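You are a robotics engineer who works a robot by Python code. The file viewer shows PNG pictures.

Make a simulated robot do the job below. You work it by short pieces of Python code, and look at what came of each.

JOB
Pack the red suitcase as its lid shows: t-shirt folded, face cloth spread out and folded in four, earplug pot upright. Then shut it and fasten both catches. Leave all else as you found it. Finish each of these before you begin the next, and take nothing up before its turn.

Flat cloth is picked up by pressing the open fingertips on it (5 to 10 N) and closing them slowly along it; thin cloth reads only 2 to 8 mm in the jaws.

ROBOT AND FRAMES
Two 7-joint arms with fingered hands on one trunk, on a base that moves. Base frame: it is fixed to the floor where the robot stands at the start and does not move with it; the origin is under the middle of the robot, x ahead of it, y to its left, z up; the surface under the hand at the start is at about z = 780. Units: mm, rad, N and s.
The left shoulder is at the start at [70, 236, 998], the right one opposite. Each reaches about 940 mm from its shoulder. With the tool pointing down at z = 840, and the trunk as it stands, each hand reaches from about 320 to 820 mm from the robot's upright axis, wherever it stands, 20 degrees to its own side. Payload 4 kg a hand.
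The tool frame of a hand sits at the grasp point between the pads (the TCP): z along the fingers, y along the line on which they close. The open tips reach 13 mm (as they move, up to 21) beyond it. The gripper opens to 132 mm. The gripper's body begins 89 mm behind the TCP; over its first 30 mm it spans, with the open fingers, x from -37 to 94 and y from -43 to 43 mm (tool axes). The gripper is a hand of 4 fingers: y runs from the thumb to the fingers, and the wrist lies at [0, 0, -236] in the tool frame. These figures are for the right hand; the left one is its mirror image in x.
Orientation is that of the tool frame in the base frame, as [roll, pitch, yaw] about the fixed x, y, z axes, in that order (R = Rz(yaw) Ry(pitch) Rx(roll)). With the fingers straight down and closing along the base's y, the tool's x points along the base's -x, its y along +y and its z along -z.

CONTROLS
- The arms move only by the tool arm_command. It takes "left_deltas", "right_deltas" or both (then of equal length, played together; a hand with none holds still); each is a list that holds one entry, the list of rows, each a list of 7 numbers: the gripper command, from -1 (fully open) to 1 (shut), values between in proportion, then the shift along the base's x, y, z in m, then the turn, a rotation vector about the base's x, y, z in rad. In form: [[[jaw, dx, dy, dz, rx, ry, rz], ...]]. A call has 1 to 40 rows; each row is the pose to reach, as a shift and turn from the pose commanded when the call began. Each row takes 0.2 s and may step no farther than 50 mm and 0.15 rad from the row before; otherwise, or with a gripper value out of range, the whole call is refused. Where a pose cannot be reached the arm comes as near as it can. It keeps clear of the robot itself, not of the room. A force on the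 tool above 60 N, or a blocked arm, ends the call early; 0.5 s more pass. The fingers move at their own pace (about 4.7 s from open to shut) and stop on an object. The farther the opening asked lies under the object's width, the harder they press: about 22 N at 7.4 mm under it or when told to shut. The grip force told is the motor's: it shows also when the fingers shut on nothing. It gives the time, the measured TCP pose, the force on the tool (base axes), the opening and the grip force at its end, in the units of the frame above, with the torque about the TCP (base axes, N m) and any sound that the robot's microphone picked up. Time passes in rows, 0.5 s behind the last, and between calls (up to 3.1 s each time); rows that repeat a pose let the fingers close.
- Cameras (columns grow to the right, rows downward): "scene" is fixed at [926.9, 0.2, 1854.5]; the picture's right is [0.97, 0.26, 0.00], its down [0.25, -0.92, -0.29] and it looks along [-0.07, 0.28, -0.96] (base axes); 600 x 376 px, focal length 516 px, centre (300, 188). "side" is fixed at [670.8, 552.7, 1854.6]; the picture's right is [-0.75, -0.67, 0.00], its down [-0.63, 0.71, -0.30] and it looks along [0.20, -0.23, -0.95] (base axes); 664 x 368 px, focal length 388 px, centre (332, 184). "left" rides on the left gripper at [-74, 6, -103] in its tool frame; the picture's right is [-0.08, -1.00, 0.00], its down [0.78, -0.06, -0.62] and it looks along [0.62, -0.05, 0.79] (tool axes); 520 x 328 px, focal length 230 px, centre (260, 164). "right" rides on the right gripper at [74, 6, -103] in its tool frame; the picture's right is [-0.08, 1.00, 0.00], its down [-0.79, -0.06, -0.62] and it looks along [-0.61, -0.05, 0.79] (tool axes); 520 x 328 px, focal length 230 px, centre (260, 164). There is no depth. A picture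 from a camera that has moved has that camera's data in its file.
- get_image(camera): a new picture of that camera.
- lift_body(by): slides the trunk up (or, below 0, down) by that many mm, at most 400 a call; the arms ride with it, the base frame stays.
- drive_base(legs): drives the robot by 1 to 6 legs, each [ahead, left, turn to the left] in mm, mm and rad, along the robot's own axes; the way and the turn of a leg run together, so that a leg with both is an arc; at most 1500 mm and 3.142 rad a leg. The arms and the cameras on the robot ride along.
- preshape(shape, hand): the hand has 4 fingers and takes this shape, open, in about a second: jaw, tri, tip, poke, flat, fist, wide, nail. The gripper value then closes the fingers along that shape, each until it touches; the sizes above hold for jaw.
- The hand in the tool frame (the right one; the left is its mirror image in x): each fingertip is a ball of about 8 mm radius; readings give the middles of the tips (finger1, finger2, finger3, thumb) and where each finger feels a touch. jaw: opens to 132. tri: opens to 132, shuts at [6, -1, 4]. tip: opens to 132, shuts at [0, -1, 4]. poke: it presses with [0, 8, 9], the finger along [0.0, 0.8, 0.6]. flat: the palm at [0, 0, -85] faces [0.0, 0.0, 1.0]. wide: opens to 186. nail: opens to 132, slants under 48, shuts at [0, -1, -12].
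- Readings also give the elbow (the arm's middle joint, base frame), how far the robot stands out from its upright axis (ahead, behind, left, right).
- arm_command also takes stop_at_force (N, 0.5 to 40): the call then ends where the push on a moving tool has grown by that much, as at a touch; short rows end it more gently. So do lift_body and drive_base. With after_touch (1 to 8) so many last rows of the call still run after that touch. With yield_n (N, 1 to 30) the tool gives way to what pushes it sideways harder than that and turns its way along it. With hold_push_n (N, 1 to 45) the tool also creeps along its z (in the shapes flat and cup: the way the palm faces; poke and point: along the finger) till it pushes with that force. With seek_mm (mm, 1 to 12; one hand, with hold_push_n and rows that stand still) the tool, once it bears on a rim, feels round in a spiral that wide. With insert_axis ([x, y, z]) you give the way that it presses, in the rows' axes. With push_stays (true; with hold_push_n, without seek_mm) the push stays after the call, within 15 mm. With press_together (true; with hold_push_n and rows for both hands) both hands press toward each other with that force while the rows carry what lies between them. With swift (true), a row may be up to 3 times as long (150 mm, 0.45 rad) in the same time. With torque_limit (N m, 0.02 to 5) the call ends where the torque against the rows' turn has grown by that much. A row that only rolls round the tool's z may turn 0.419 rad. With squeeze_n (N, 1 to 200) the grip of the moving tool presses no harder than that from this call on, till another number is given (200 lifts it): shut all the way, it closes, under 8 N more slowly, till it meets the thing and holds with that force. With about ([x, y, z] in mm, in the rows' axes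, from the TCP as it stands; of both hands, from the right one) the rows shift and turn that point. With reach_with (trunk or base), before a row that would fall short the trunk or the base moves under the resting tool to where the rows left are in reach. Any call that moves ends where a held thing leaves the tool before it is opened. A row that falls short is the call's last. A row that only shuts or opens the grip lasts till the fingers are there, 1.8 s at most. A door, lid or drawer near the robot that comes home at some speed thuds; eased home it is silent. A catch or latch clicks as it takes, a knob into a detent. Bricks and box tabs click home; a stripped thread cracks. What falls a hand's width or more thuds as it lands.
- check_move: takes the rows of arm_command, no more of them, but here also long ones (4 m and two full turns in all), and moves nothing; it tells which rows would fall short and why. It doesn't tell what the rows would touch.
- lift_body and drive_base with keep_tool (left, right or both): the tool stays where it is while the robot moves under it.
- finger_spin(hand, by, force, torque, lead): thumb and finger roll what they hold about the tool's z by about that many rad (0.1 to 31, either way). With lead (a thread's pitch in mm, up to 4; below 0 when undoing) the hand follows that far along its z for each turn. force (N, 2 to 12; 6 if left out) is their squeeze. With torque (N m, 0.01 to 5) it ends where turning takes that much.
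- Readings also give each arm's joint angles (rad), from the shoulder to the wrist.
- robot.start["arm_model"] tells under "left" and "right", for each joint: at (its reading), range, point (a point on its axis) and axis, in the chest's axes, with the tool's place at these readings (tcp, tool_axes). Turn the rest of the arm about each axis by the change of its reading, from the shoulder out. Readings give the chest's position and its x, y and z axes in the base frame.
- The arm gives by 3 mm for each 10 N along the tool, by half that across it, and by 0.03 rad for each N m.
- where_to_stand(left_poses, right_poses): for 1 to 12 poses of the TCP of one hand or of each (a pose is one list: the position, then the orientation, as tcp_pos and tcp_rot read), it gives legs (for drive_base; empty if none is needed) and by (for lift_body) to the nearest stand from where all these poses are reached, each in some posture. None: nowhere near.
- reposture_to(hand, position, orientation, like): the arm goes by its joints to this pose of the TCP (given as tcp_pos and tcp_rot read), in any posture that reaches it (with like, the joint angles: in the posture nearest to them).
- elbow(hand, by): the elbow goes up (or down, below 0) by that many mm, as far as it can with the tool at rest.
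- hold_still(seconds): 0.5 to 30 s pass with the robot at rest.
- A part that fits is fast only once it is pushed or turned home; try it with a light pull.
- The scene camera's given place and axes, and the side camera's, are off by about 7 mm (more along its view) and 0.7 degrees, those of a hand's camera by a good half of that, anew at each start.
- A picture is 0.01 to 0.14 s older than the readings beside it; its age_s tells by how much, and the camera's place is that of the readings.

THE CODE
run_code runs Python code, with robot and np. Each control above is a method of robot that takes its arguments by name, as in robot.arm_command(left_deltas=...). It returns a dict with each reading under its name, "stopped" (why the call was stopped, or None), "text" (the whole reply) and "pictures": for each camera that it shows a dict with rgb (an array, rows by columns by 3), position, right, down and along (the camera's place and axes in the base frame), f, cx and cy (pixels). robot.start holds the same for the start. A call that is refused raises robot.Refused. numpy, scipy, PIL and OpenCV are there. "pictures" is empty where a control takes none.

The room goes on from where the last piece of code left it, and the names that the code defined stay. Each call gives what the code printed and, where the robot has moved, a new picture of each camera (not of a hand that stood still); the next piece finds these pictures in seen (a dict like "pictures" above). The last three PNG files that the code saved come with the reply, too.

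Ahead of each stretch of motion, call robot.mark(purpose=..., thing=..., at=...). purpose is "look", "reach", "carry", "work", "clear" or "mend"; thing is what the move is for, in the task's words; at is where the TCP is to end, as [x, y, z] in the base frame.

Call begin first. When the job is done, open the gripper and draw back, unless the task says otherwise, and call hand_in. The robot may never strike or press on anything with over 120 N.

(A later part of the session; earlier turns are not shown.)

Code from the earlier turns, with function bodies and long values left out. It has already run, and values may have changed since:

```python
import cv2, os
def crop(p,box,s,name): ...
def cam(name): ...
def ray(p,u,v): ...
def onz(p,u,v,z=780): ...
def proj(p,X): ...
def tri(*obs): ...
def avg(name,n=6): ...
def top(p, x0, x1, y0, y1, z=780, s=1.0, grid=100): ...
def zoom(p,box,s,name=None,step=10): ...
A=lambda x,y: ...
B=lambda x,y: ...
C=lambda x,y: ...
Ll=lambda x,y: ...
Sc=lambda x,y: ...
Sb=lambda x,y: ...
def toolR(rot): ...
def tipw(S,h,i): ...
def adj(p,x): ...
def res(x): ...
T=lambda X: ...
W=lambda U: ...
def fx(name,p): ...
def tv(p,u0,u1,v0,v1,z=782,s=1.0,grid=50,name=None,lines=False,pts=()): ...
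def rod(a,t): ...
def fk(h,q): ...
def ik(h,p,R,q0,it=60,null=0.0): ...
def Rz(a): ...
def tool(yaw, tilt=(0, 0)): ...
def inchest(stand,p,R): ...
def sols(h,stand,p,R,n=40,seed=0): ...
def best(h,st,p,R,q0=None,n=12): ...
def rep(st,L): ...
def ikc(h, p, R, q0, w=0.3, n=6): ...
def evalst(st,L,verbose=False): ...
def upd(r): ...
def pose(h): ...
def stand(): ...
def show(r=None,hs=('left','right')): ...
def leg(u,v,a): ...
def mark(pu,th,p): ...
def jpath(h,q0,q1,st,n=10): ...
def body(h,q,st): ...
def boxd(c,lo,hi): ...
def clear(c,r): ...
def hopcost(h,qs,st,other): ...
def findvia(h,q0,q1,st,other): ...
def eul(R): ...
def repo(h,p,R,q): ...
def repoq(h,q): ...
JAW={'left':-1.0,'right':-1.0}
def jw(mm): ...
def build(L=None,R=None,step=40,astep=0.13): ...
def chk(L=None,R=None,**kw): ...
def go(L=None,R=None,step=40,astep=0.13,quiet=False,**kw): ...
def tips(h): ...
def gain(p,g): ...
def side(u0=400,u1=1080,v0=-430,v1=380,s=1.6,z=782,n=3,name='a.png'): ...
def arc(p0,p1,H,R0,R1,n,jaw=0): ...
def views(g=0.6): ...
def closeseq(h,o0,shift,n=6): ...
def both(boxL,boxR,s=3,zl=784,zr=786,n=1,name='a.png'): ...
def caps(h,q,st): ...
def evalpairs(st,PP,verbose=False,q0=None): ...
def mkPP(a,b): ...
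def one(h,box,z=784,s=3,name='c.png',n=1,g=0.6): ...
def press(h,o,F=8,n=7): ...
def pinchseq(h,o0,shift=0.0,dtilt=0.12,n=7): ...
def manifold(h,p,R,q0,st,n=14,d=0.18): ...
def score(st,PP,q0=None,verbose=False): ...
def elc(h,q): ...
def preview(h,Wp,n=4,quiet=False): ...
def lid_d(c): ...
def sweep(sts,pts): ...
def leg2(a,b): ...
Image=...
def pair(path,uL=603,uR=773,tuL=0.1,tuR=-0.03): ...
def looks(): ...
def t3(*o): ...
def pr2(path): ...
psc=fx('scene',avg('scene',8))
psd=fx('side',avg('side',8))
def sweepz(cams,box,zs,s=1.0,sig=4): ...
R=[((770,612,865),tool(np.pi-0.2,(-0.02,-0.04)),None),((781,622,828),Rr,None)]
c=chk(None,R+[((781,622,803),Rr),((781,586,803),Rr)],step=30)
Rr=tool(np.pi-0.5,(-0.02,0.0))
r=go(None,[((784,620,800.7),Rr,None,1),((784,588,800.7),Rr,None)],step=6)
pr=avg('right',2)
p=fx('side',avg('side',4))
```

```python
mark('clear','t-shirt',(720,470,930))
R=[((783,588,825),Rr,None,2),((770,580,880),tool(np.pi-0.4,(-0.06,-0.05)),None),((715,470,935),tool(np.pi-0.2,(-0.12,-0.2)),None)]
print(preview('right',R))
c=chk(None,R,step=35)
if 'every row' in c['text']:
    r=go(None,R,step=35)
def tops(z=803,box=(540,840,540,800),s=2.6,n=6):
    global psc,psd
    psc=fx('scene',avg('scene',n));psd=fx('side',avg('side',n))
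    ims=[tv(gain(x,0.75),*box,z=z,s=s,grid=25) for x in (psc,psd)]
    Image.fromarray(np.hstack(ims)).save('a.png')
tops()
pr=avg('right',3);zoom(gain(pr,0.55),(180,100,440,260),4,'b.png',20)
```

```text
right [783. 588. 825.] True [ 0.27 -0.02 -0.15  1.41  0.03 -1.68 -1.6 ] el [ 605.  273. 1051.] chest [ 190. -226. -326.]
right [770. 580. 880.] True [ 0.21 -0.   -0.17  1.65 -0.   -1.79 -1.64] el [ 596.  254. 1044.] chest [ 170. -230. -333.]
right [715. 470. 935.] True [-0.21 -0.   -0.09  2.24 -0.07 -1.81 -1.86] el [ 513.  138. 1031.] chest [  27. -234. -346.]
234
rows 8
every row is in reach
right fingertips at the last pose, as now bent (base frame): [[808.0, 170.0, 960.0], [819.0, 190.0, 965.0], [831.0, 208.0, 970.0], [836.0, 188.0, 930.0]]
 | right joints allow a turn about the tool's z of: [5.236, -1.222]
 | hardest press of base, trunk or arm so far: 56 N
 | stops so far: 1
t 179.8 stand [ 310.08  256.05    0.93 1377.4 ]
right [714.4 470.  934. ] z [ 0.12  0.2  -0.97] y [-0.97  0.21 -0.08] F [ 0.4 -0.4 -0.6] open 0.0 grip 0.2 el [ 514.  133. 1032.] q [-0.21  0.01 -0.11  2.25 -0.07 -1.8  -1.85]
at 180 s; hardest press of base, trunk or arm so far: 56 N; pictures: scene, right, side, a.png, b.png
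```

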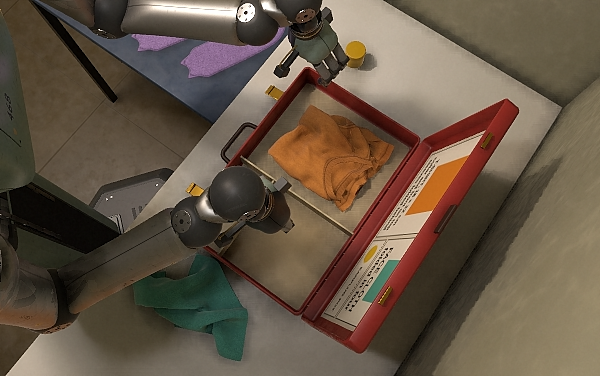

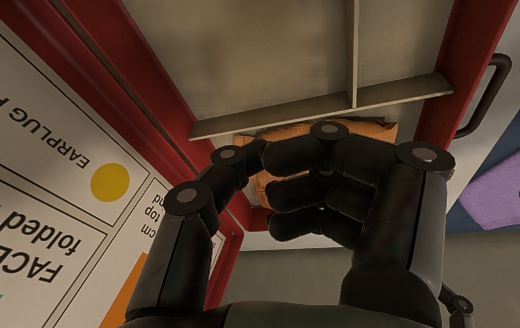

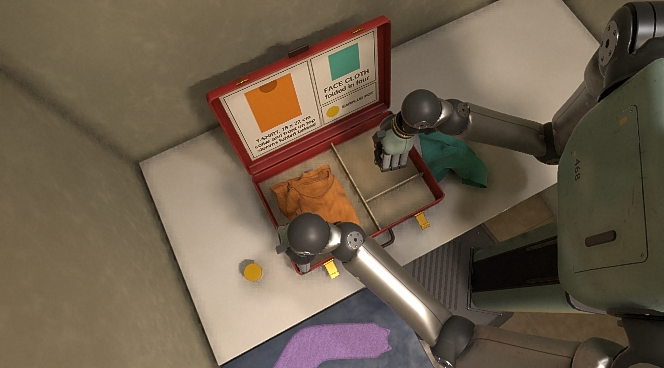

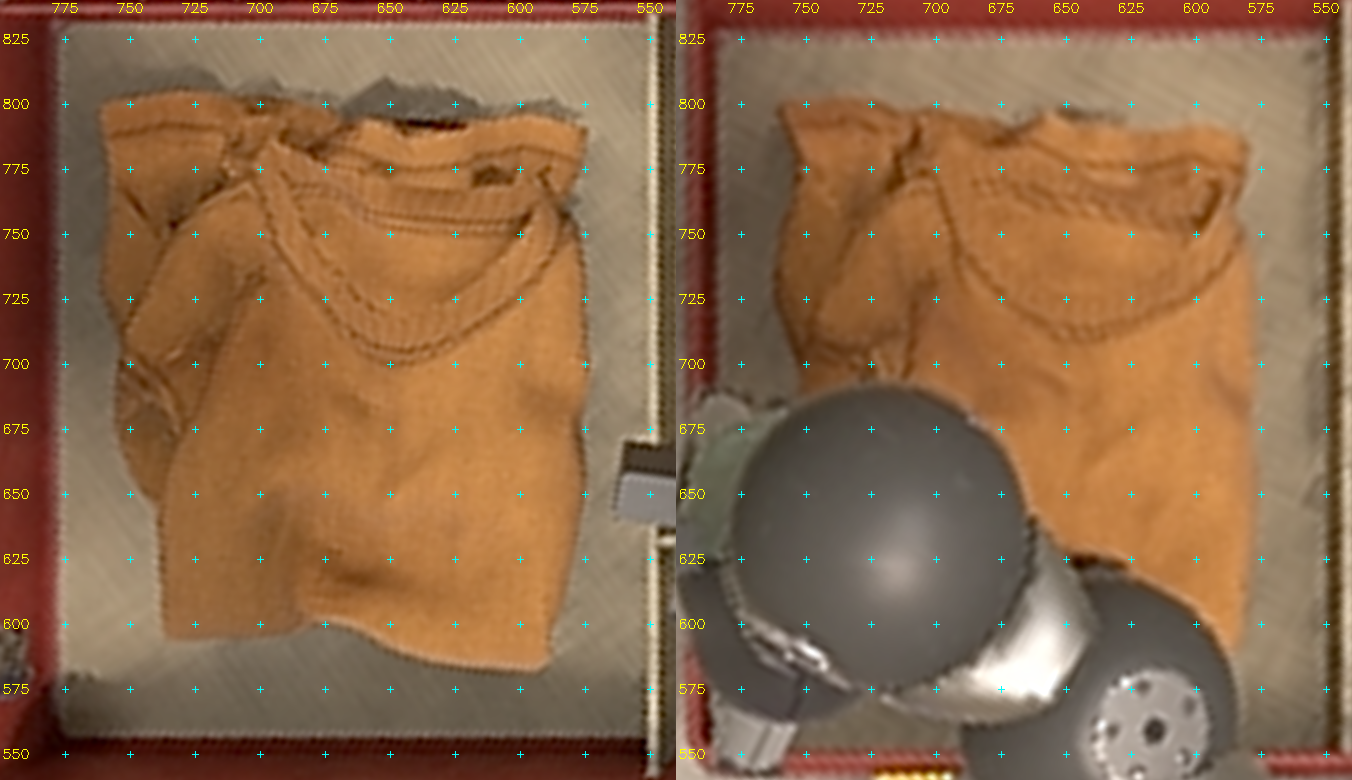

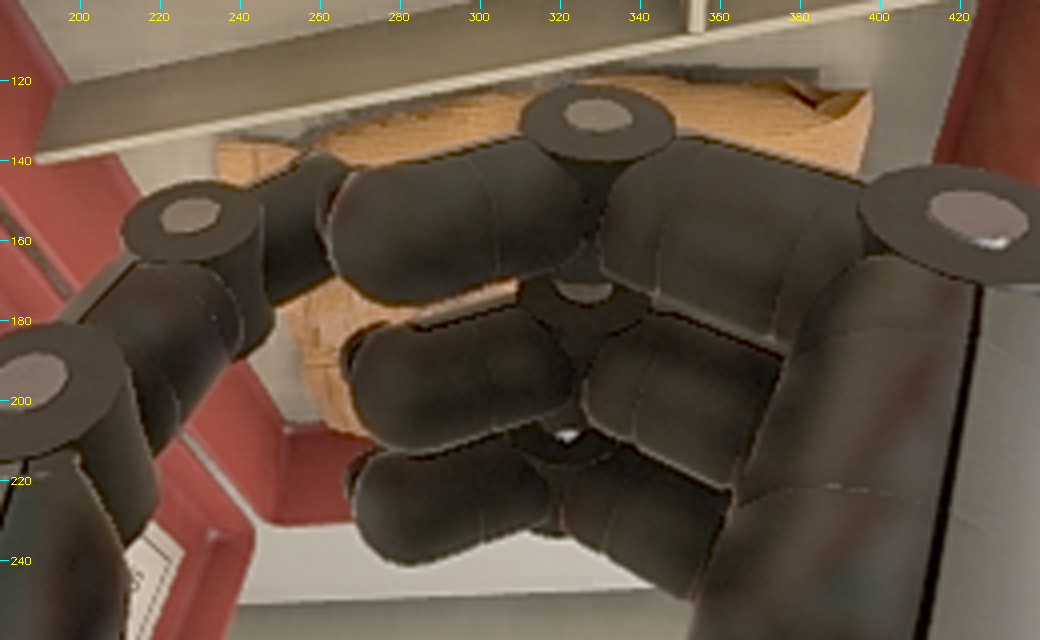

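```python
mark('mend','t-shirt',(560,640,925))
L=[((560,640,925),tool(-0.12,(-0.2,-0.15)),10)]
print(preview('left',L))
c=chk(L,None,step=35)
if 'every row' in c['text']:
    r=go(L,None,step=35)
tops()
pl=avg('left',3);zoom(gain(pl,0.8),(0,0,400,260),3,'b.png',20)
box=(570,810,570,770)
Z,S=sweepz([psc,psd],box,np.arange(786,845,2),sig=7)
print('   ',np.arange(765,570,-10))
for i in range(5,240,10): print(810-i,np.where(S[i,5::10]>0.6,Z[i,5::10],0))
```

```text
left [560. 640. 925.] True [ 0.2   0.17 -0.82  1.94  0.67 -1.79 -0.86] el [ 190.  545. 1044.] chest [ 159.  269. -334.]
255
rows 4
every row is in reach
left fingertips at the last pose, as now bent (base frame): [[763.0, 370.0, 921.0], [773.0, 390.0, 925.0], [784.0, 410.0, 929.0], [728.0, 415.0, 916.0]]
 | left joints allow a turn about the tool's z of: [2.793, -4.189]
 | hardest press of base, trunk or arm so far: 56 N
 | stops so far: 1
t 181.2 stand [ 310.08  256.05    0.93 1377.4 ]
left [560.1 639.5 925.4] z [ 0.2   0.15 -0.97] y [ 0.97 -0.14  0.18] F [-1.8 -2.4  2.1] open 11.5 grip 0.0 el [ 188.  544. 1042.] q [ 0.19  0.17 -0.82  1.96  0.63 -1.79 -0.83]
    [765 755 745 735 725 715 705 695 685 675 665 655 645 635 625 615 605 595 585 575]
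805 [  0   0   0   0   0   0 788 790 790 792   0   0   0   0   0   0   0   0   0   0]
795 [  0   0   0   0   0   0   0   0   0   0   0   0   0   0   0   0   0   0   0 790]
785 [  0   0   0 808 802   0   0   0   0 810   0   0   0   0   0   0   0   0   0 790]
775 [  0   0   0   0 800 804 806 806 808 810   0   0   0   0   0   0   0   0   0 792]
765 [  0   0   0   0 806 806 806 806 806   0   0   0   0   0   0   0   0   0   0   0]
755 [  0   0   0   0 808 806 806 806 808   0   0   0   0   0   0   0 806 808   0   0]
745 [  0   0   0 814 814 806 804 806 808 808   0   0 814 814 812   0 812 810   0   0]
735 [800 802 810 812 814   0 798   0 808 808   0   0 816 816   0   0 816 812 810 796]
725 [800   0 810 814 812 808   0   0 808 810   0   0   0 822   0 822 822 814 798   0]
715 [798   0   0 818 816   0   0   0 808 810 812   0   0 824 826 826 822 816   0   0]
705 [798   0   0   0 824   0   0   0   0   0 814   0 822 826 828 828 826 814   0   0]
695 [792   0   0   0   0 826 828 828   0   0   0   0 824 828 828 828   0 812   0   0]
685 [  0   0   0   0   0   0 830 832 830   0 824 824 824 828 830 830   0 814   0   0]
675 [  0   0   0   0   0   0   0 836 836 834   0 826 826 828 830 830   0   0   0   0]
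665 [  0   0   0   0   0   0   0 838 836 834   0 828 828 830 832 830   0   0   0 796]
655 [  0   0   0   0   0   0   0 838   0   0   0   0 828 830   0   0   0   0   0   0]
645 [  0 798   0   0   0   0   0   0 820 822 822   0   0   0   0   0   0   0   0   0]
635 [  0 798   0   0   0   0   0 820 822 822 822   0   0   0   0   0   0   0   0   0]
625 [  0 800   0   0   0   0   0 820 822 822   0   0   0   0   0   0   0   0   0   0]
615 [  0 802 804   0   0   0   0 820 820   0   0   0   0   0   0   0   0   0   0   0]
605 [834   0   0 806   0   0   0   0   0   0   0   0   0   0   0   0   0   0   0   0]
595 [788 786   0   0   0   0   0   0   0   0   0   0   0   0   0   0   0   0   0   0]
585 [786 786 786 786 786 786 786 786 786 786   0   0   0   0   0   0   0   0   0   0]
575 [786 786 786 786 786 786 786 786 786 786 786   0   0   0   0   0   0   0   0   0]
at 181 s; hardest press of base, trunk or arm so far: 56 N; pictures: scene, left, side, a.png, b.png
```

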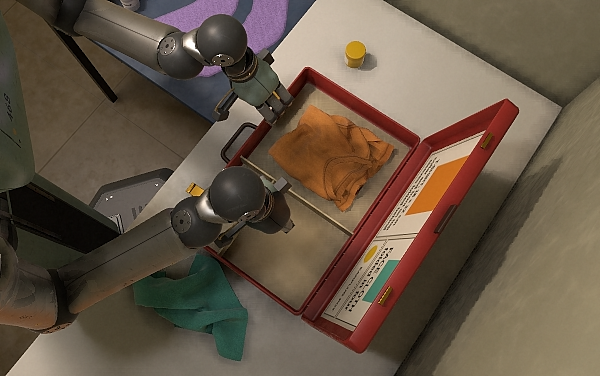

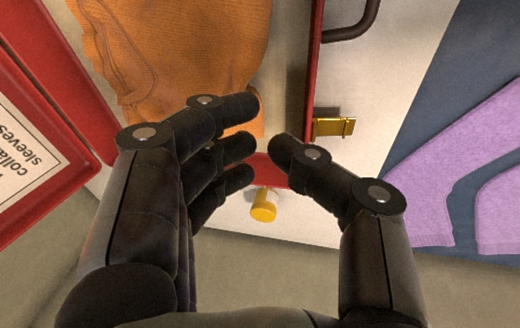

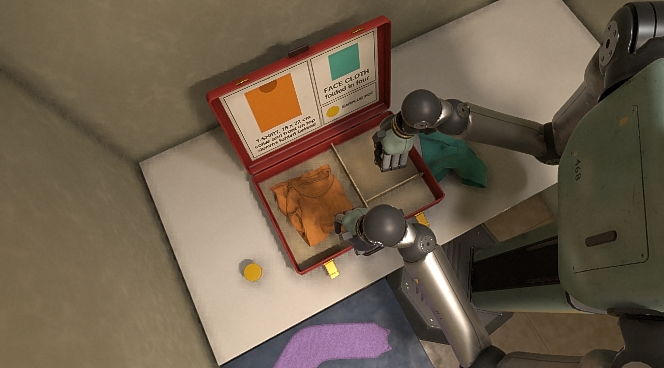

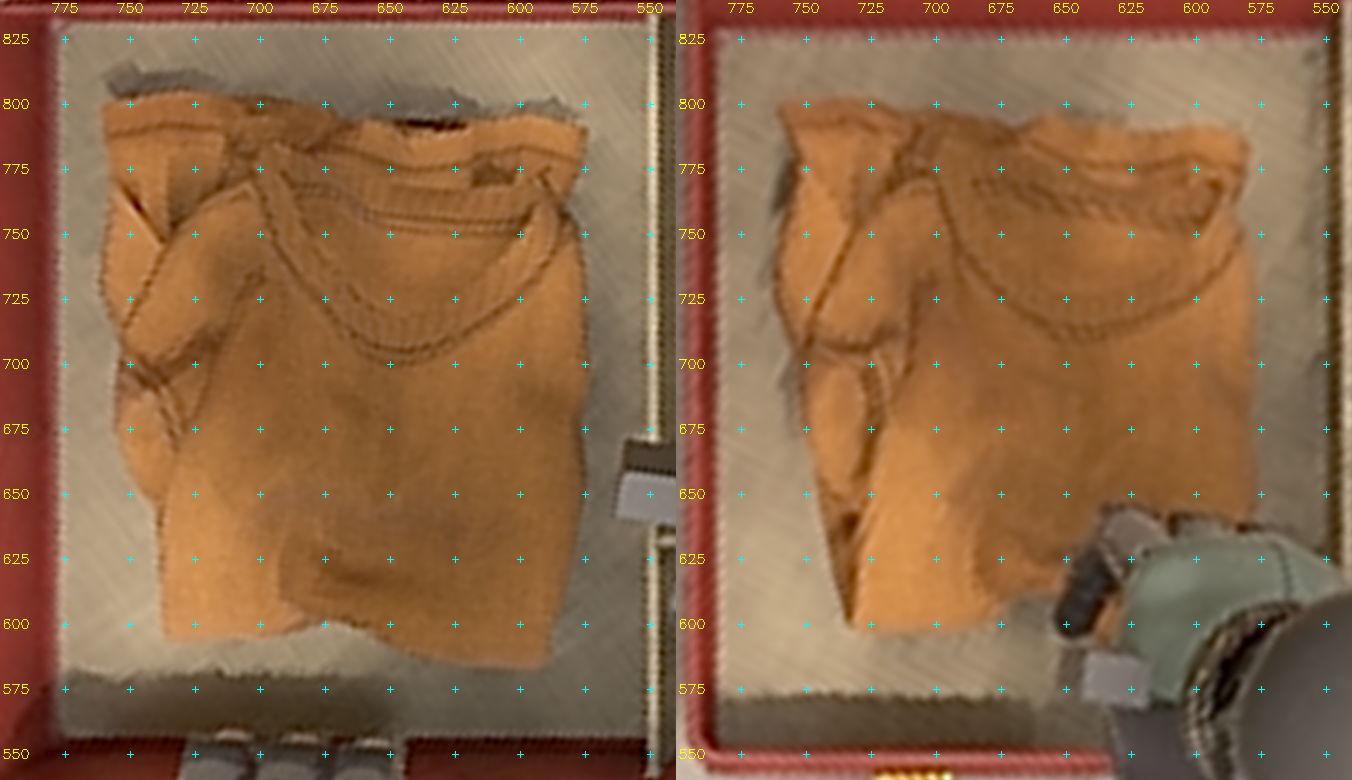

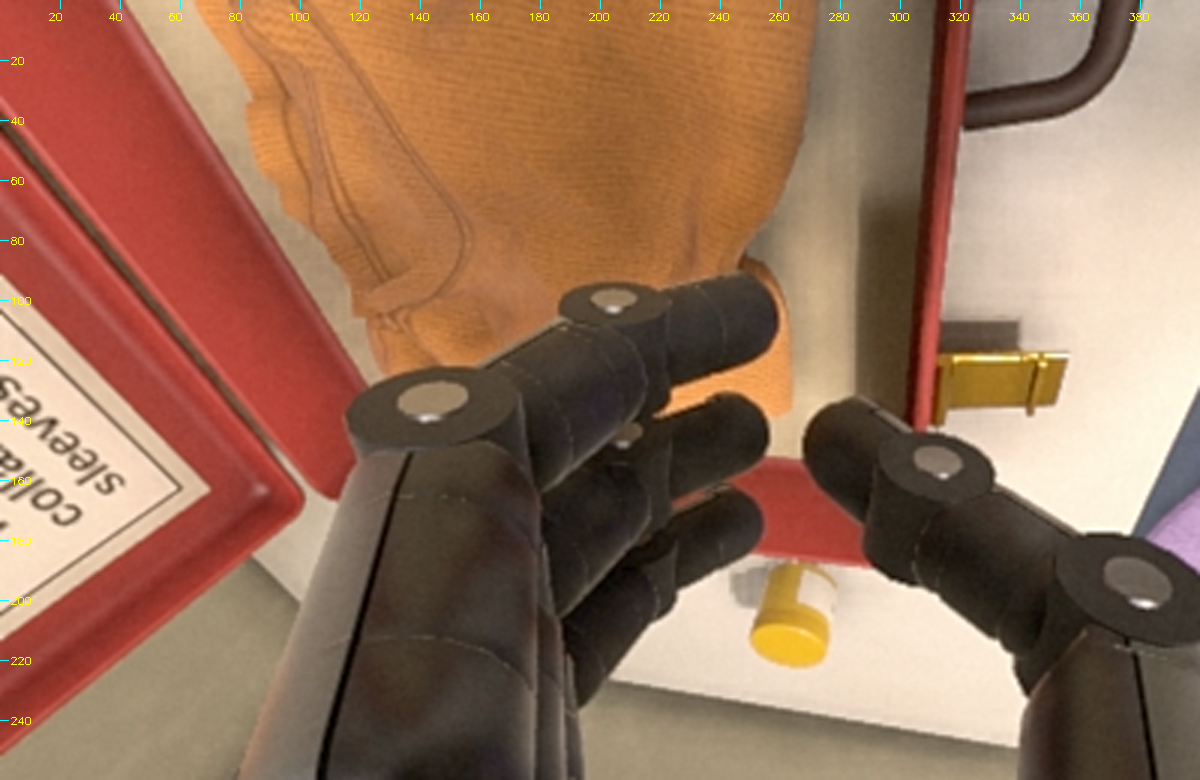

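```python
Rl=tool(-0.1,(0.02,-0.06))
L=[((603,710,870),tool(-0.1,(-0.04,-0.1)),6),((607,719,822),Rl,6)]
print(preview('left',L+[((607,719,800),Rl),((604,742,800),Rl)]))
c=chk(L+[((607,719,800),Rl),((604,742,800),Rl)],None,step=35)
if 'every row' in c['text']:
    mark('mend','t-shirt',(604,742,802))
    r=go(L,None,step=30)
    pl=avg('left',3);zoom(gain(pl,0.7),(100,0,420,260),3.5,'b.png',20);print(tips('left'))
```

```text
left [603. 710. 870.] True [ 0.35 -0.05 -0.62  1.45  0.57 -1.72 -0.98] el [ 277.  543. 1062.] chest [ 210.  199. -315.]
left [607. 719. 822.] True [ 0.38 -0.13 -0.53  1.22  0.53 -1.62 -1.01] el [ 304.  536. 1071.] chest [ 220.  173. -307.]
left [607. 719. 800.] True [ 0.37 -0.16 -0.5   1.15  0.51 -1.55 -1.02] el [ 308.  530. 1071.] chest [ 218.  166. -306.]
left [604. 742. 800.] True [ 0.4  -0.16 -0.44  1.11  0.48 -1.53 -1.04] el [ 313.  539. 1076.] chest [ 228.  167. -301.]
214
rows 7
every row is in reach
left fingertips at the last pose, as now bent (base frame): [[828.0, 457.0, 793.0], [838.0, 477.0, 795.0], [848.0, 498.0, 796.0], [817.0, 487.0, 798.0]]
 | left joints allow a turn about the tool's z of: [4.887, -0.524]
 | hardest press of base, trunk or arm so far: 56 N
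 | stops so far: 1
t 182.9 stand [ 310.08  256.05    0.93 1377.5 ]
left [607.6 719.4 821.7] z [-0.02  0.06 -1.  ] y [ 1.   -0.09 -0.03] F [-2.1 -1.9  2.8] open 4.7 grip 0.0 el [ 301.  538. 1068.] q [ 0.38 -0.12 -0.54  1.24  0.5  -1.63 -0.97]
[[615.63 696.41 815.45]
 [617.75 718.97 815.12]
 [620.78 742.04 816.5 ]
 [595.6  720.61 818.36]]
at 183 s; hardest press of base, trunk or arm so far: 56 N; pictures: scene, left, side, b.png
```

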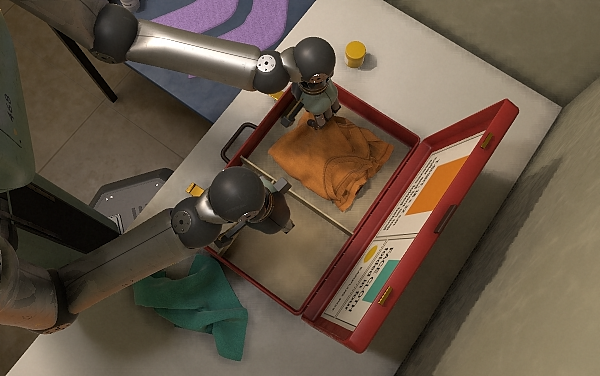

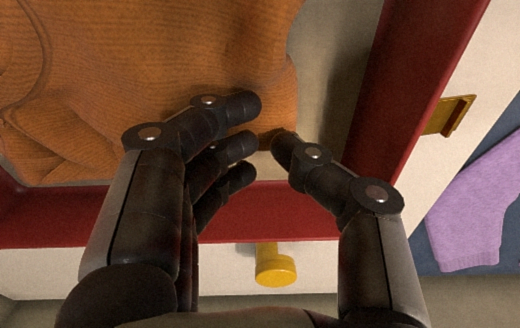

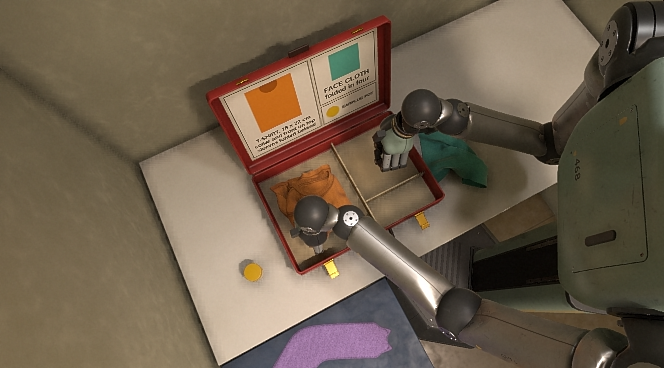

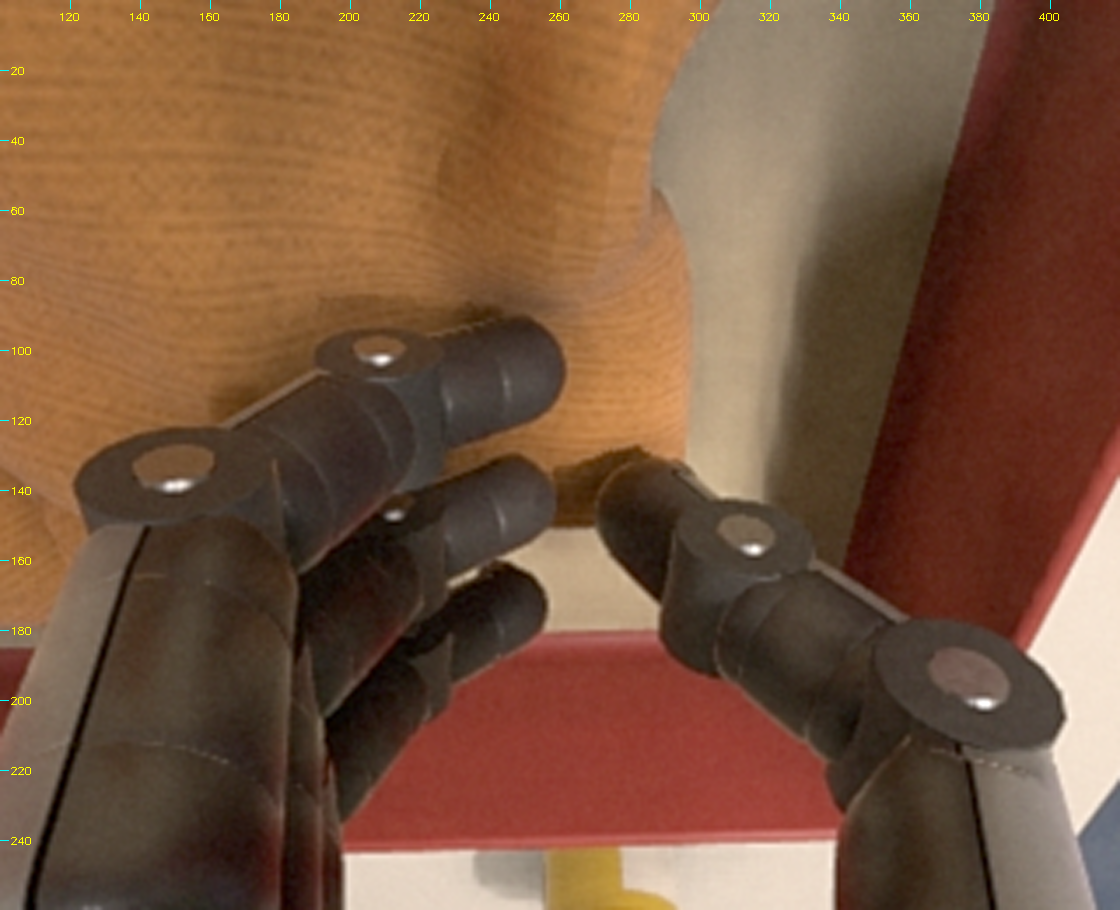

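```python
Rl=tool(-0.1,(0.03,-0.07))
r=go([((606,721,798),Rl,6)],None,step=4,stop_at_force=3)
if r['stopped']:
    p0,_=pose('left');z=p0[2]-0.8
    r=go([((p0[0],p0[1]+2,z),Rl,6,1),((p0[0]-2,p0[1]+22,z),Rl,6)],None,step=5)
pl=avg('left',3);zoom(gain(pl,0.7),(100,0,420,260),3.5,'b.png',20);tops()
```

```text
STOPPED stopped in row 5 (left hand): the force on the tool changed by as much as was asked; the commanded pose now lies on the row's line, as far along as the tool got
 | left joints allow a turn about the tool's z of: [4.887, -0.349]
 | hardest press of base, trunk or arm so far: 56 N
 | stops so far: 1
 | stopped in row 5 (left hand): the force on the tool changed by as much as was asked; the commanded pose now lies on the row's line, as far along as the tool got
t 184.6 stand [ 310.08  256.05    0.93 1377.4 ]
left [606.8 720.4 809.6] z [-0.03  0.07 -1.  ] y [ 0.99 -0.09 -0.04] F [ 0.  -0.4  2.1] open 5.6 grip 0.1 el [ 303.  536. 1069.] q [ 0.37 -0.13 -0.53  1.2   0.49 -1.59 -0.97]
 | left joints allow a turn about the tool's z of: [4.887, -0.524]
 | hardest press of base, trunk or arm so far: 56 N
 | stops so far: 1
t 186.3 stand [ 310.08  256.05    0.93 1377.2 ]
left [604.9 741.4 809.1] z [-0.03  0.07 -1.  ] y [ 0.99 -0.11 -0.04] F [-0.4 -1.2  1. ] open 5.6 grip 0.0 el [ 306.  543. 1073.] q [ 0.4  -0.13 -0.48  1.17  0.46 -1.57 -0.99]
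at 186 s; hardest press of base, trunk or arm so far: 56 N; pictures: scene, left, side, b.png, a.png
```

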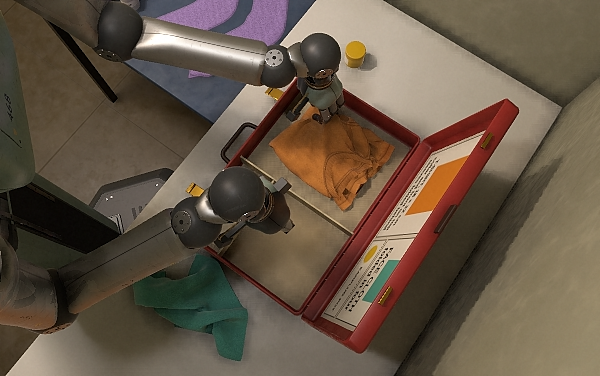

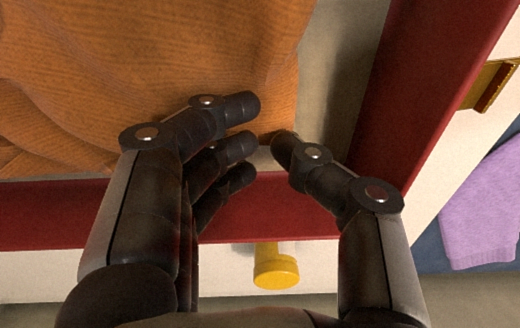

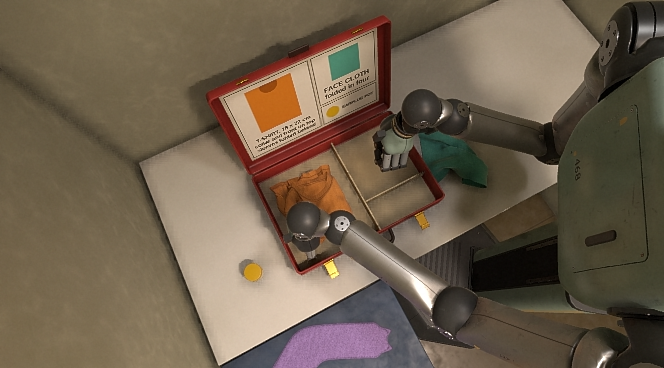

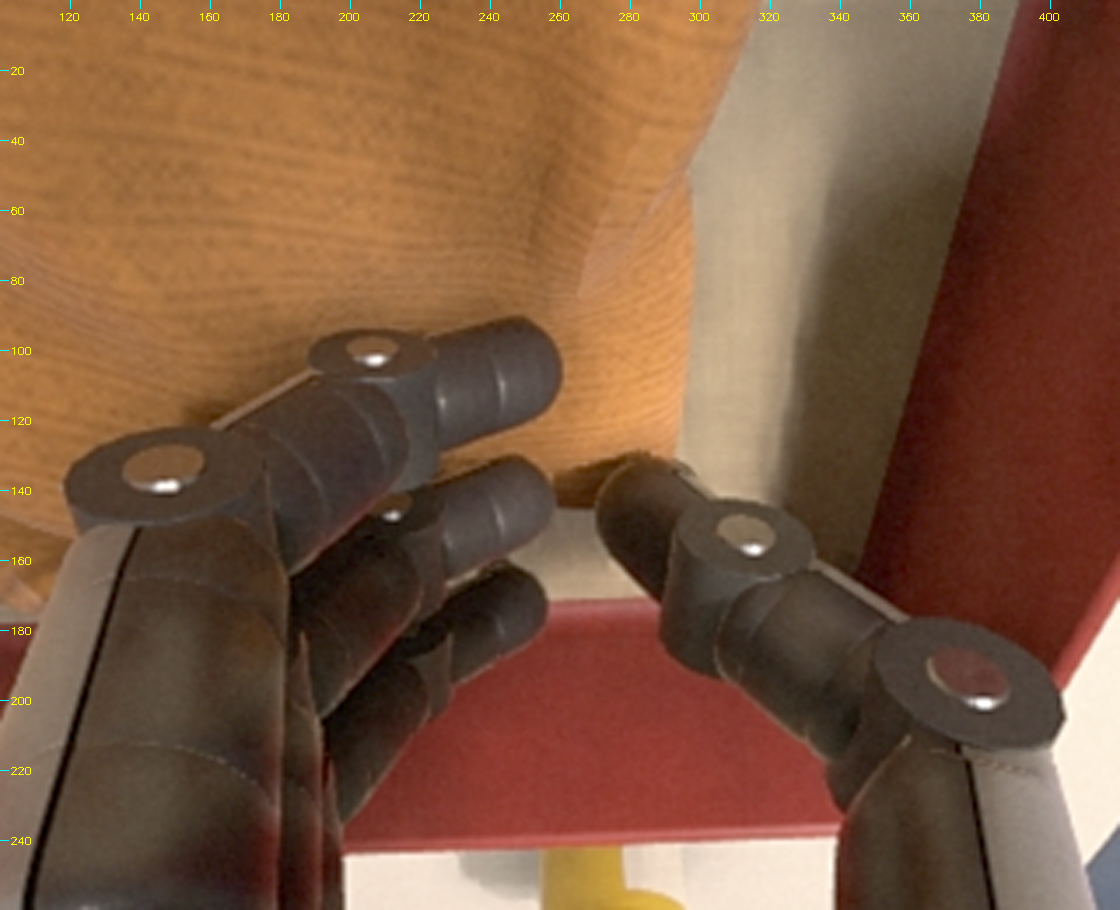

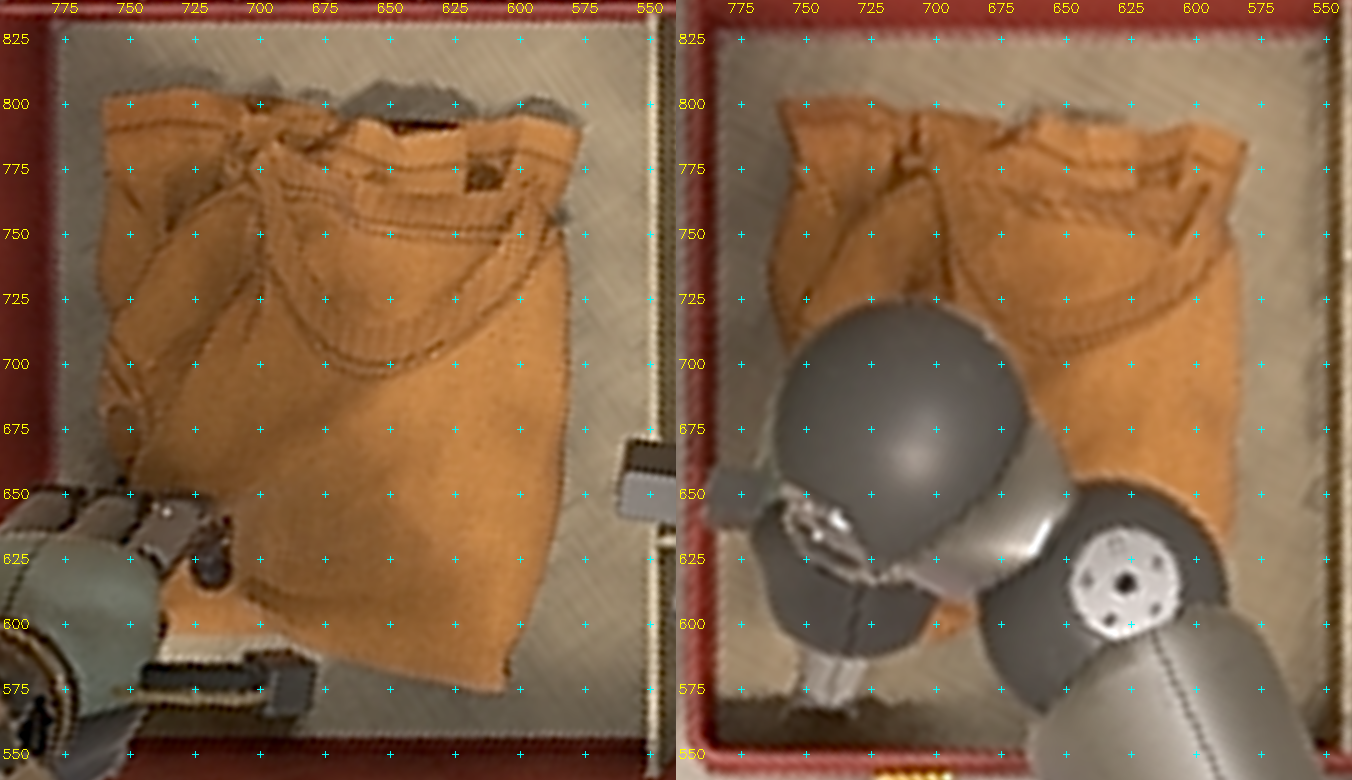

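```python
mark('clear','t-shirt',(560,640,930))
L=[((604,741,835),Rl,6,2),((595,715,890),tool(-0.12,(-0.08,-0.12)),30),((560,640,930),tool(-0.12,(-0.2,-0.15)),60)]
c=chk(L,None,step=35)
if 'every row' in c['text']:
    r=go(L,None,step=35)
r=upd(robot.preshape(shape='jaw',hand='right'));JAW['right']=-1;print(r['right_opening'])
tops()
pl=avg('left',4);pr=avg('right',4)
Image.fromarray(np.vstack([cv2.resize(gain(x,0.65)['rgb'],None,fx=2,fy=2,interpolation=cv2.INTER_CUBIC) for x in (pl,pr)])).save('b.png')
```

```text
rows 7
every row is in reach
left fingertips at the last pose, as now bent (base frame): [[751.0, 377.0, 923.0], [760.0, 398.0, 926.0], [771.0, 418.0, 929.0], [739.0, 409.0, 923.0]]
 | left joints allow a turn about the tool's z of: [2.793, -4.189]
 | hardest press of base, trunk or arm so far: 56 N
 | stops so far: 1
t 188.8 stand [ 309.99  256.01    0.93 1376.7 ]
left [559.5 641.  928.8] z [ 0.2   0.15 -0.97] y [ 0.98 -0.13  0.18] F [ 0.4 -0.6 -0.4] open 58.9 grip 0.0 el [ 189.  543. 1041.] q [ 0.19  0.17 -0.8   1.97  0.58 -1.8  -0.8 ]
132.1
at 190 s; hardest press of base, trunk or arm so far: 56 N; pictures: scene, right, left, side, a.png, b.png
```

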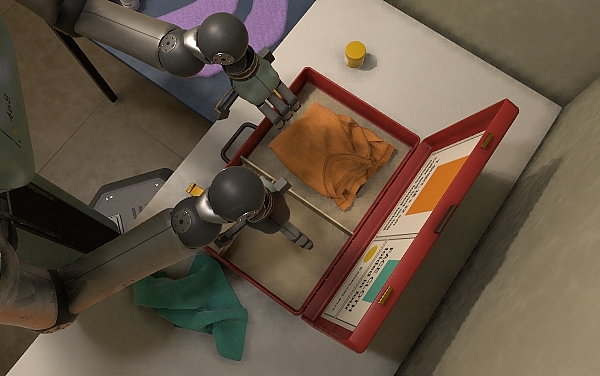

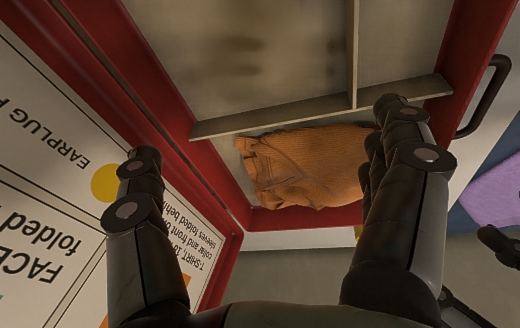

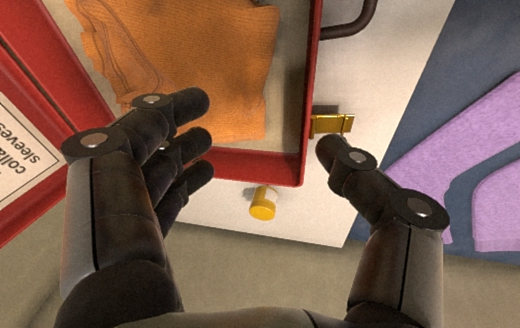

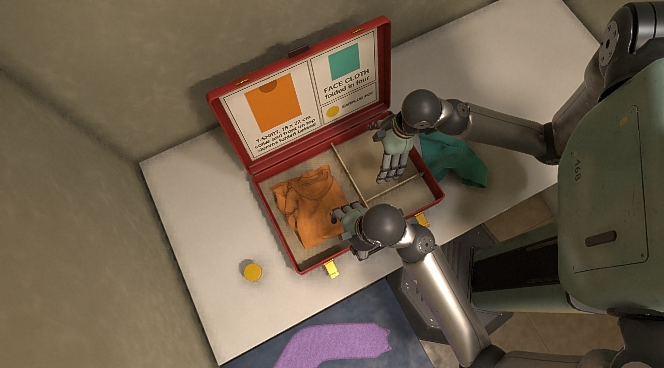

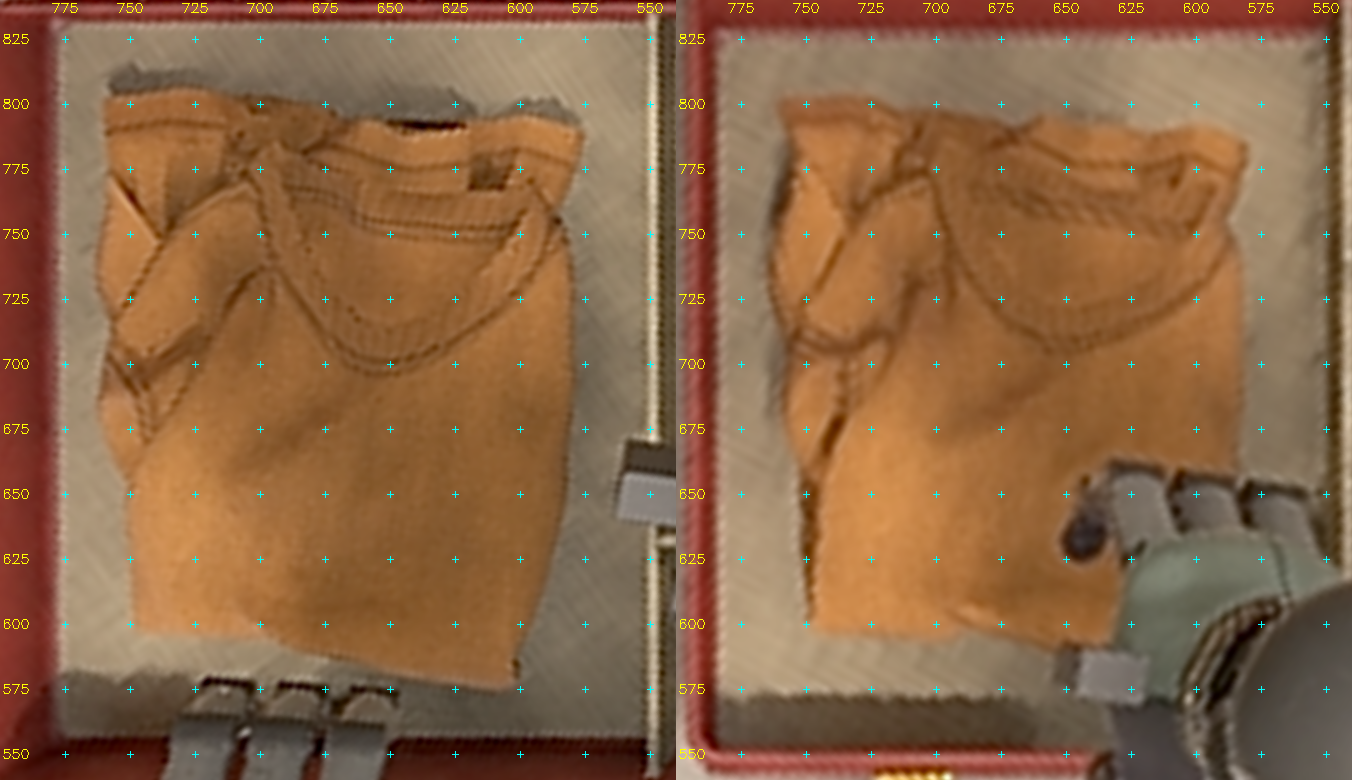

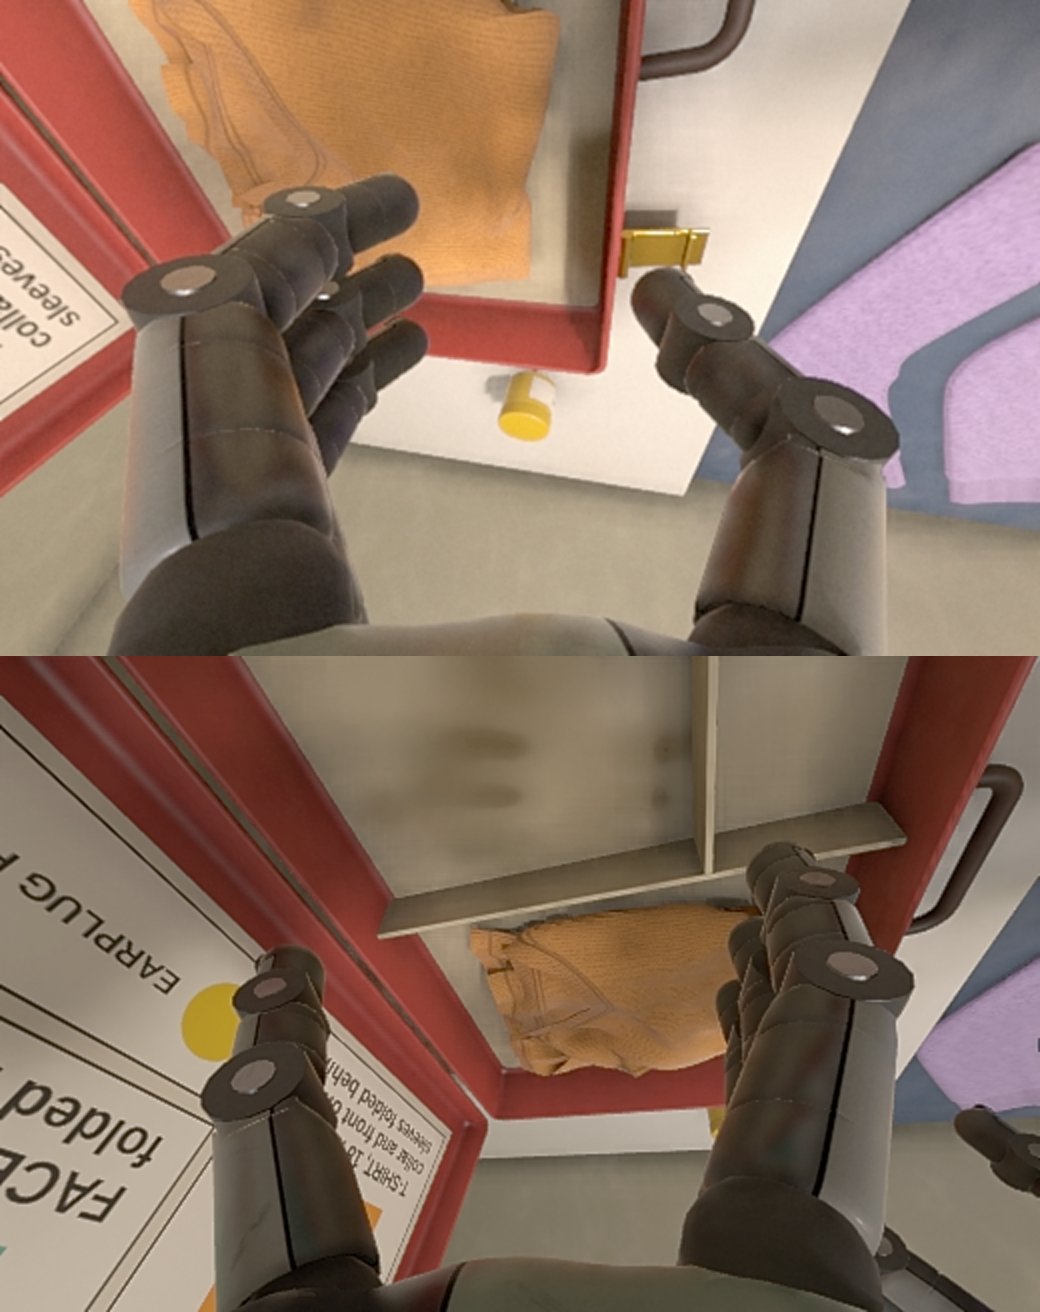

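```python
def seg(im,kind):
    f=im.astype(float)+1
    if kind=='o': return ((f[...,0]/f[...,2]>2.1)&(f[...,0]/f[...,1]<2.4)&(f[...,0]/f[...,1]>1.38)).astype(np.uint8)
    return ((f[...,1]/f[...,0]>1.25)).astype(np.uint8)
im=tv(psc,560,825,555,780,z=803,s=2,grid=0);m=seg(im,'o');m=cv2.morphologyEx(m,cv2.MORPH_CLOSE,np.ones((9,9),np.uint8));m=cv2.morphologyEx(m,cv2.MORPH_OPEN,np.ones((7,7),np.uint8))
cs,_=cv2.findContours(m,cv2.RETR_EXTERNAL,cv2.CHAIN_APPROX_NONE);c=max(cs,key=cv2.contourArea)
rr=cv2.minAreaRect(c);print('rect',np.array(rr[1])/2,rr[2],'fill',cv2.contourArea(c)/rr[1][0]/rr[1][1])
def sweepn(cams,box,zs,s=1.0,sig=4,lo=1.2,hi=5):
    sc=[]
    for z in zs:
        G=[]
        for c in cams:
            im=tv(c,*box,z=z,s=s,grid=0).astype(np.float32);g=np.log(im.sum(2)+10)
            g=cv2.GaussianBlur(g,(0,0),lo*s);g=g-cv2.GaussianBlur(g,(0,0),hi*s);G.append(g)
        B=lambda a:cv2.GaussianBlur(a,(0,0),sig*s)
        sc.append(np.mean([B(G[i]*G[j])/np.sqrt(B(G[i]**2)*B(G[j]**2)+1e-10) for i in range(len(G)) for j in range(i)],0))
    sc=np.array(sc);return np.array(zs)[sc.argmax(0)],sc.max(0)
box=(570,810,570,770)
Z,S=sweepn([psc,psd,pr],box,np.arange(788,845,1.5),sig=8)
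print('   ',np.arange(765,570,-10))
for i in range(5,240,10): print(810-i,np.where(S[i,5::10]>0.45,Z[i,5::10],0).astype(int))
zoom(gain(pr,0.6),(220,110,400,220),7,'b.png',10)
```

```text
rect [190.48 223.44] 4.799835681915283 fill 0.8671406732663958
    [765 755 745 735 725 715 705 695 685 675 665 655 645 635 625 615 605 595 585 575]
805 [  0   0   0   0   0 788 788 789 792   0   0   0   0   0   0   0   0   0   0 843]
795 [  0   0   0   0   0   0   0   0   0   0   0   0   0   0   0   0   0   0   0 843]
785 [  0   0   0   0   0   0   0   0   0 806   0   0   0   0   0   0   0   0   0 788]
775 [  0   0   0   0 806   0   0   0   0   0   0   0   0   0   0   0   0   0 791 791]
765 [  0   0   0   0 806 806   0   0   0   0   0   0   0   0   0   0   0   0   0 791]
755 [  0   0   0   0 807 807   0   0   0   0   0   0   0   0   0   0   0   0   0   0]
745 [  0   0   0   0 807   0   0   0   0   0   0   0   0   0   0   0 818   0   0   0]
735 [  0   0   0 816   0 798   0   0   0   0   0   0   0   0   0   0 818 815   0   0]
725 [  0   0 816 816 816   0 798   0   0   0   0   0   0   0   0 825 822 818 792   0]
715 [  0   0   0   0   0   0   0   0   0   0   0   0   0   0 830 828 824 822 794   0]
705 [  0   0   0   0   0 822   0   0   0   0   0   0   0 830 831 830 827   0 794 794]
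695 [  0   0   0   0   0 822   0   0   0   0   0   0   0   0 831 833   0   0 794 794]
685 [  0   0   0   0   0 831 831   0 830 830 830   0   0   0   0   0   0   0 794 794]
675 [  0   0   0   0   0 831   0 830 834 830 830   0   0   0   0   0   0   0   0   0]
665 [  0   0   0   0   0   0   0   0 836 837   0   0   0   0   0   0   0   0   0   0]
655 [0 0 0 0 0 0 0 0 0 0 0 0 0 0 0 0 0 0 0 0]
645 [0 0 0 0 0 0 0 0 0 0 0 0 0 0 0 0 0 0 0 0]
635 [0 0 0 0 0 0 0 0 0 0 0 0 0 0 0 0 0 0 0 0]
625 [0 0 0 0 0 0 0 0 0 0 0 0 0 0 0 0 0 0 0 0]
615 [0 0 0 0 0 0 0 0 0 0 0 0 0 0 0 0 0 0 0 0]
605 [0 0 0 0 0 0 0 0 0 0 0 0 0 0 0 0 0 0 0 0]
595 [0 0 0 0 0 0 0 0 0 0 0 0 0 0 0 0 0 0 0 0]
585 [0 0 0 0 0 0 0 0 0 0 0 0 0 0 0 0 0 0 0 0]
575 [0 0 0 0 0 0 0 0 0 0 0 0 0 0 0 0 0 0 0 0]
at 190 s; hardest press of base, trunk or arm so far: 56 N; pictures: b.png
```

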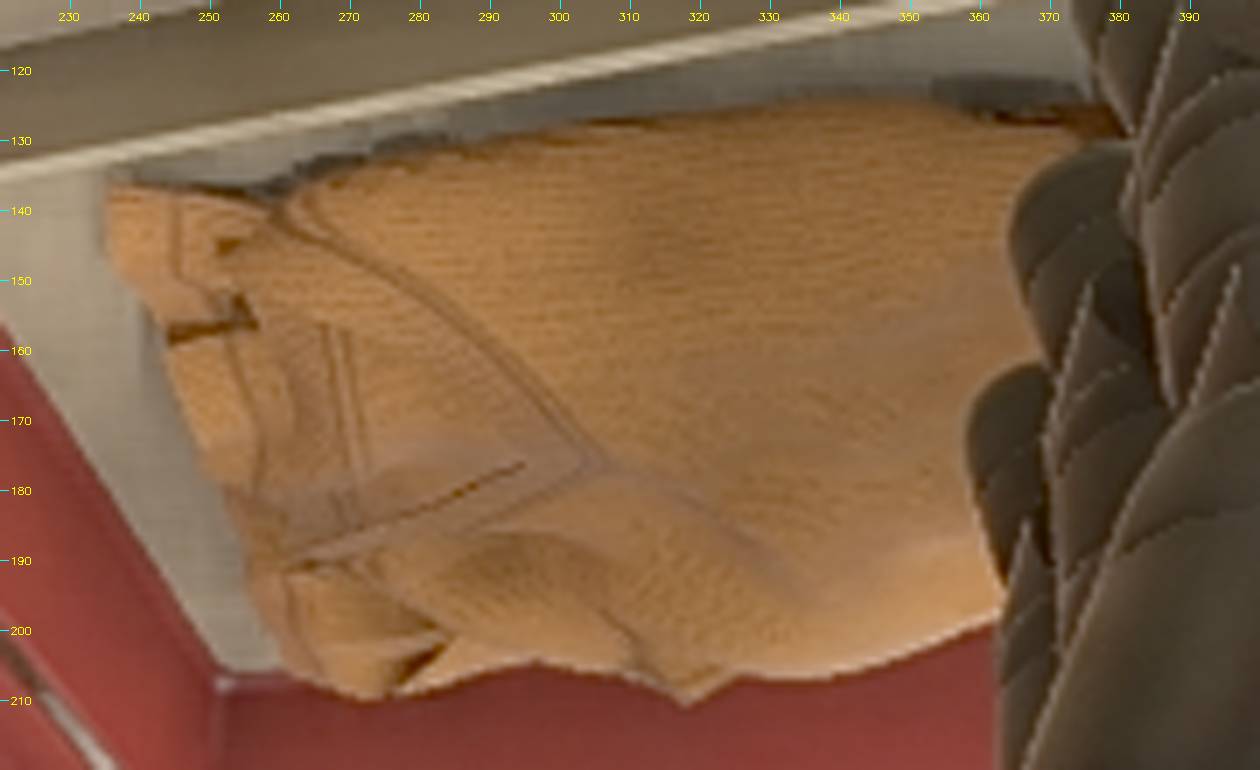

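```python
pr0,psc0,psd0=pr,psc,psd
Rl=tool(-0.12,(0.03,-0.06))
L=[((630,658,890),tool(-0.12,(-0.06,-0.1)),44),((668,665,850),Rl,44)]
print(preview('left',L+[((668,665,805),Rl)]))
c=chk(L+[((668,665,805),Rl)],None,step=35)
```

```text
left [630. 658. 890.] True [ 0.35 -0.07 -0.74  1.51  0.54 -1.77 -0.84] el [ 284.  536. 1062.] chest [ 209.  189. -314.]
left [668. 665. 850.] True [ 0.46 -0.23 -0.65  1.13  0.49 -1.66 -0.86] el [ 344.  528. 1090.] chest [ 238.  136. -287.]
left [668. 665. 805.] True [ 0.45 -0.27 -0.59  0.99  0.46 -1.52 -0.86] el [ 351.  518. 1092.] chest [ 234.  124. -285.]
215
rows 7
left hand would fall short: row 5, 6, 7 (row 5: the arm would meet the robot's body; short by 28.0 mm and 0.052 rad; another posture of the arm reaches the last pose; with reach_with the robot looks for a place from which the rows are in reach)
left fingertips at the last pose, as now bent (base frame): [[883.0, 350.0, 798.0], [893.0, 370.0, 799.0], [904.0, 390.0, 800.0], [825.0, 405.0, 803.0]]
at 190 s; hardest press of base, trunk or arm so far: 56 N; pictures: scene, side
```

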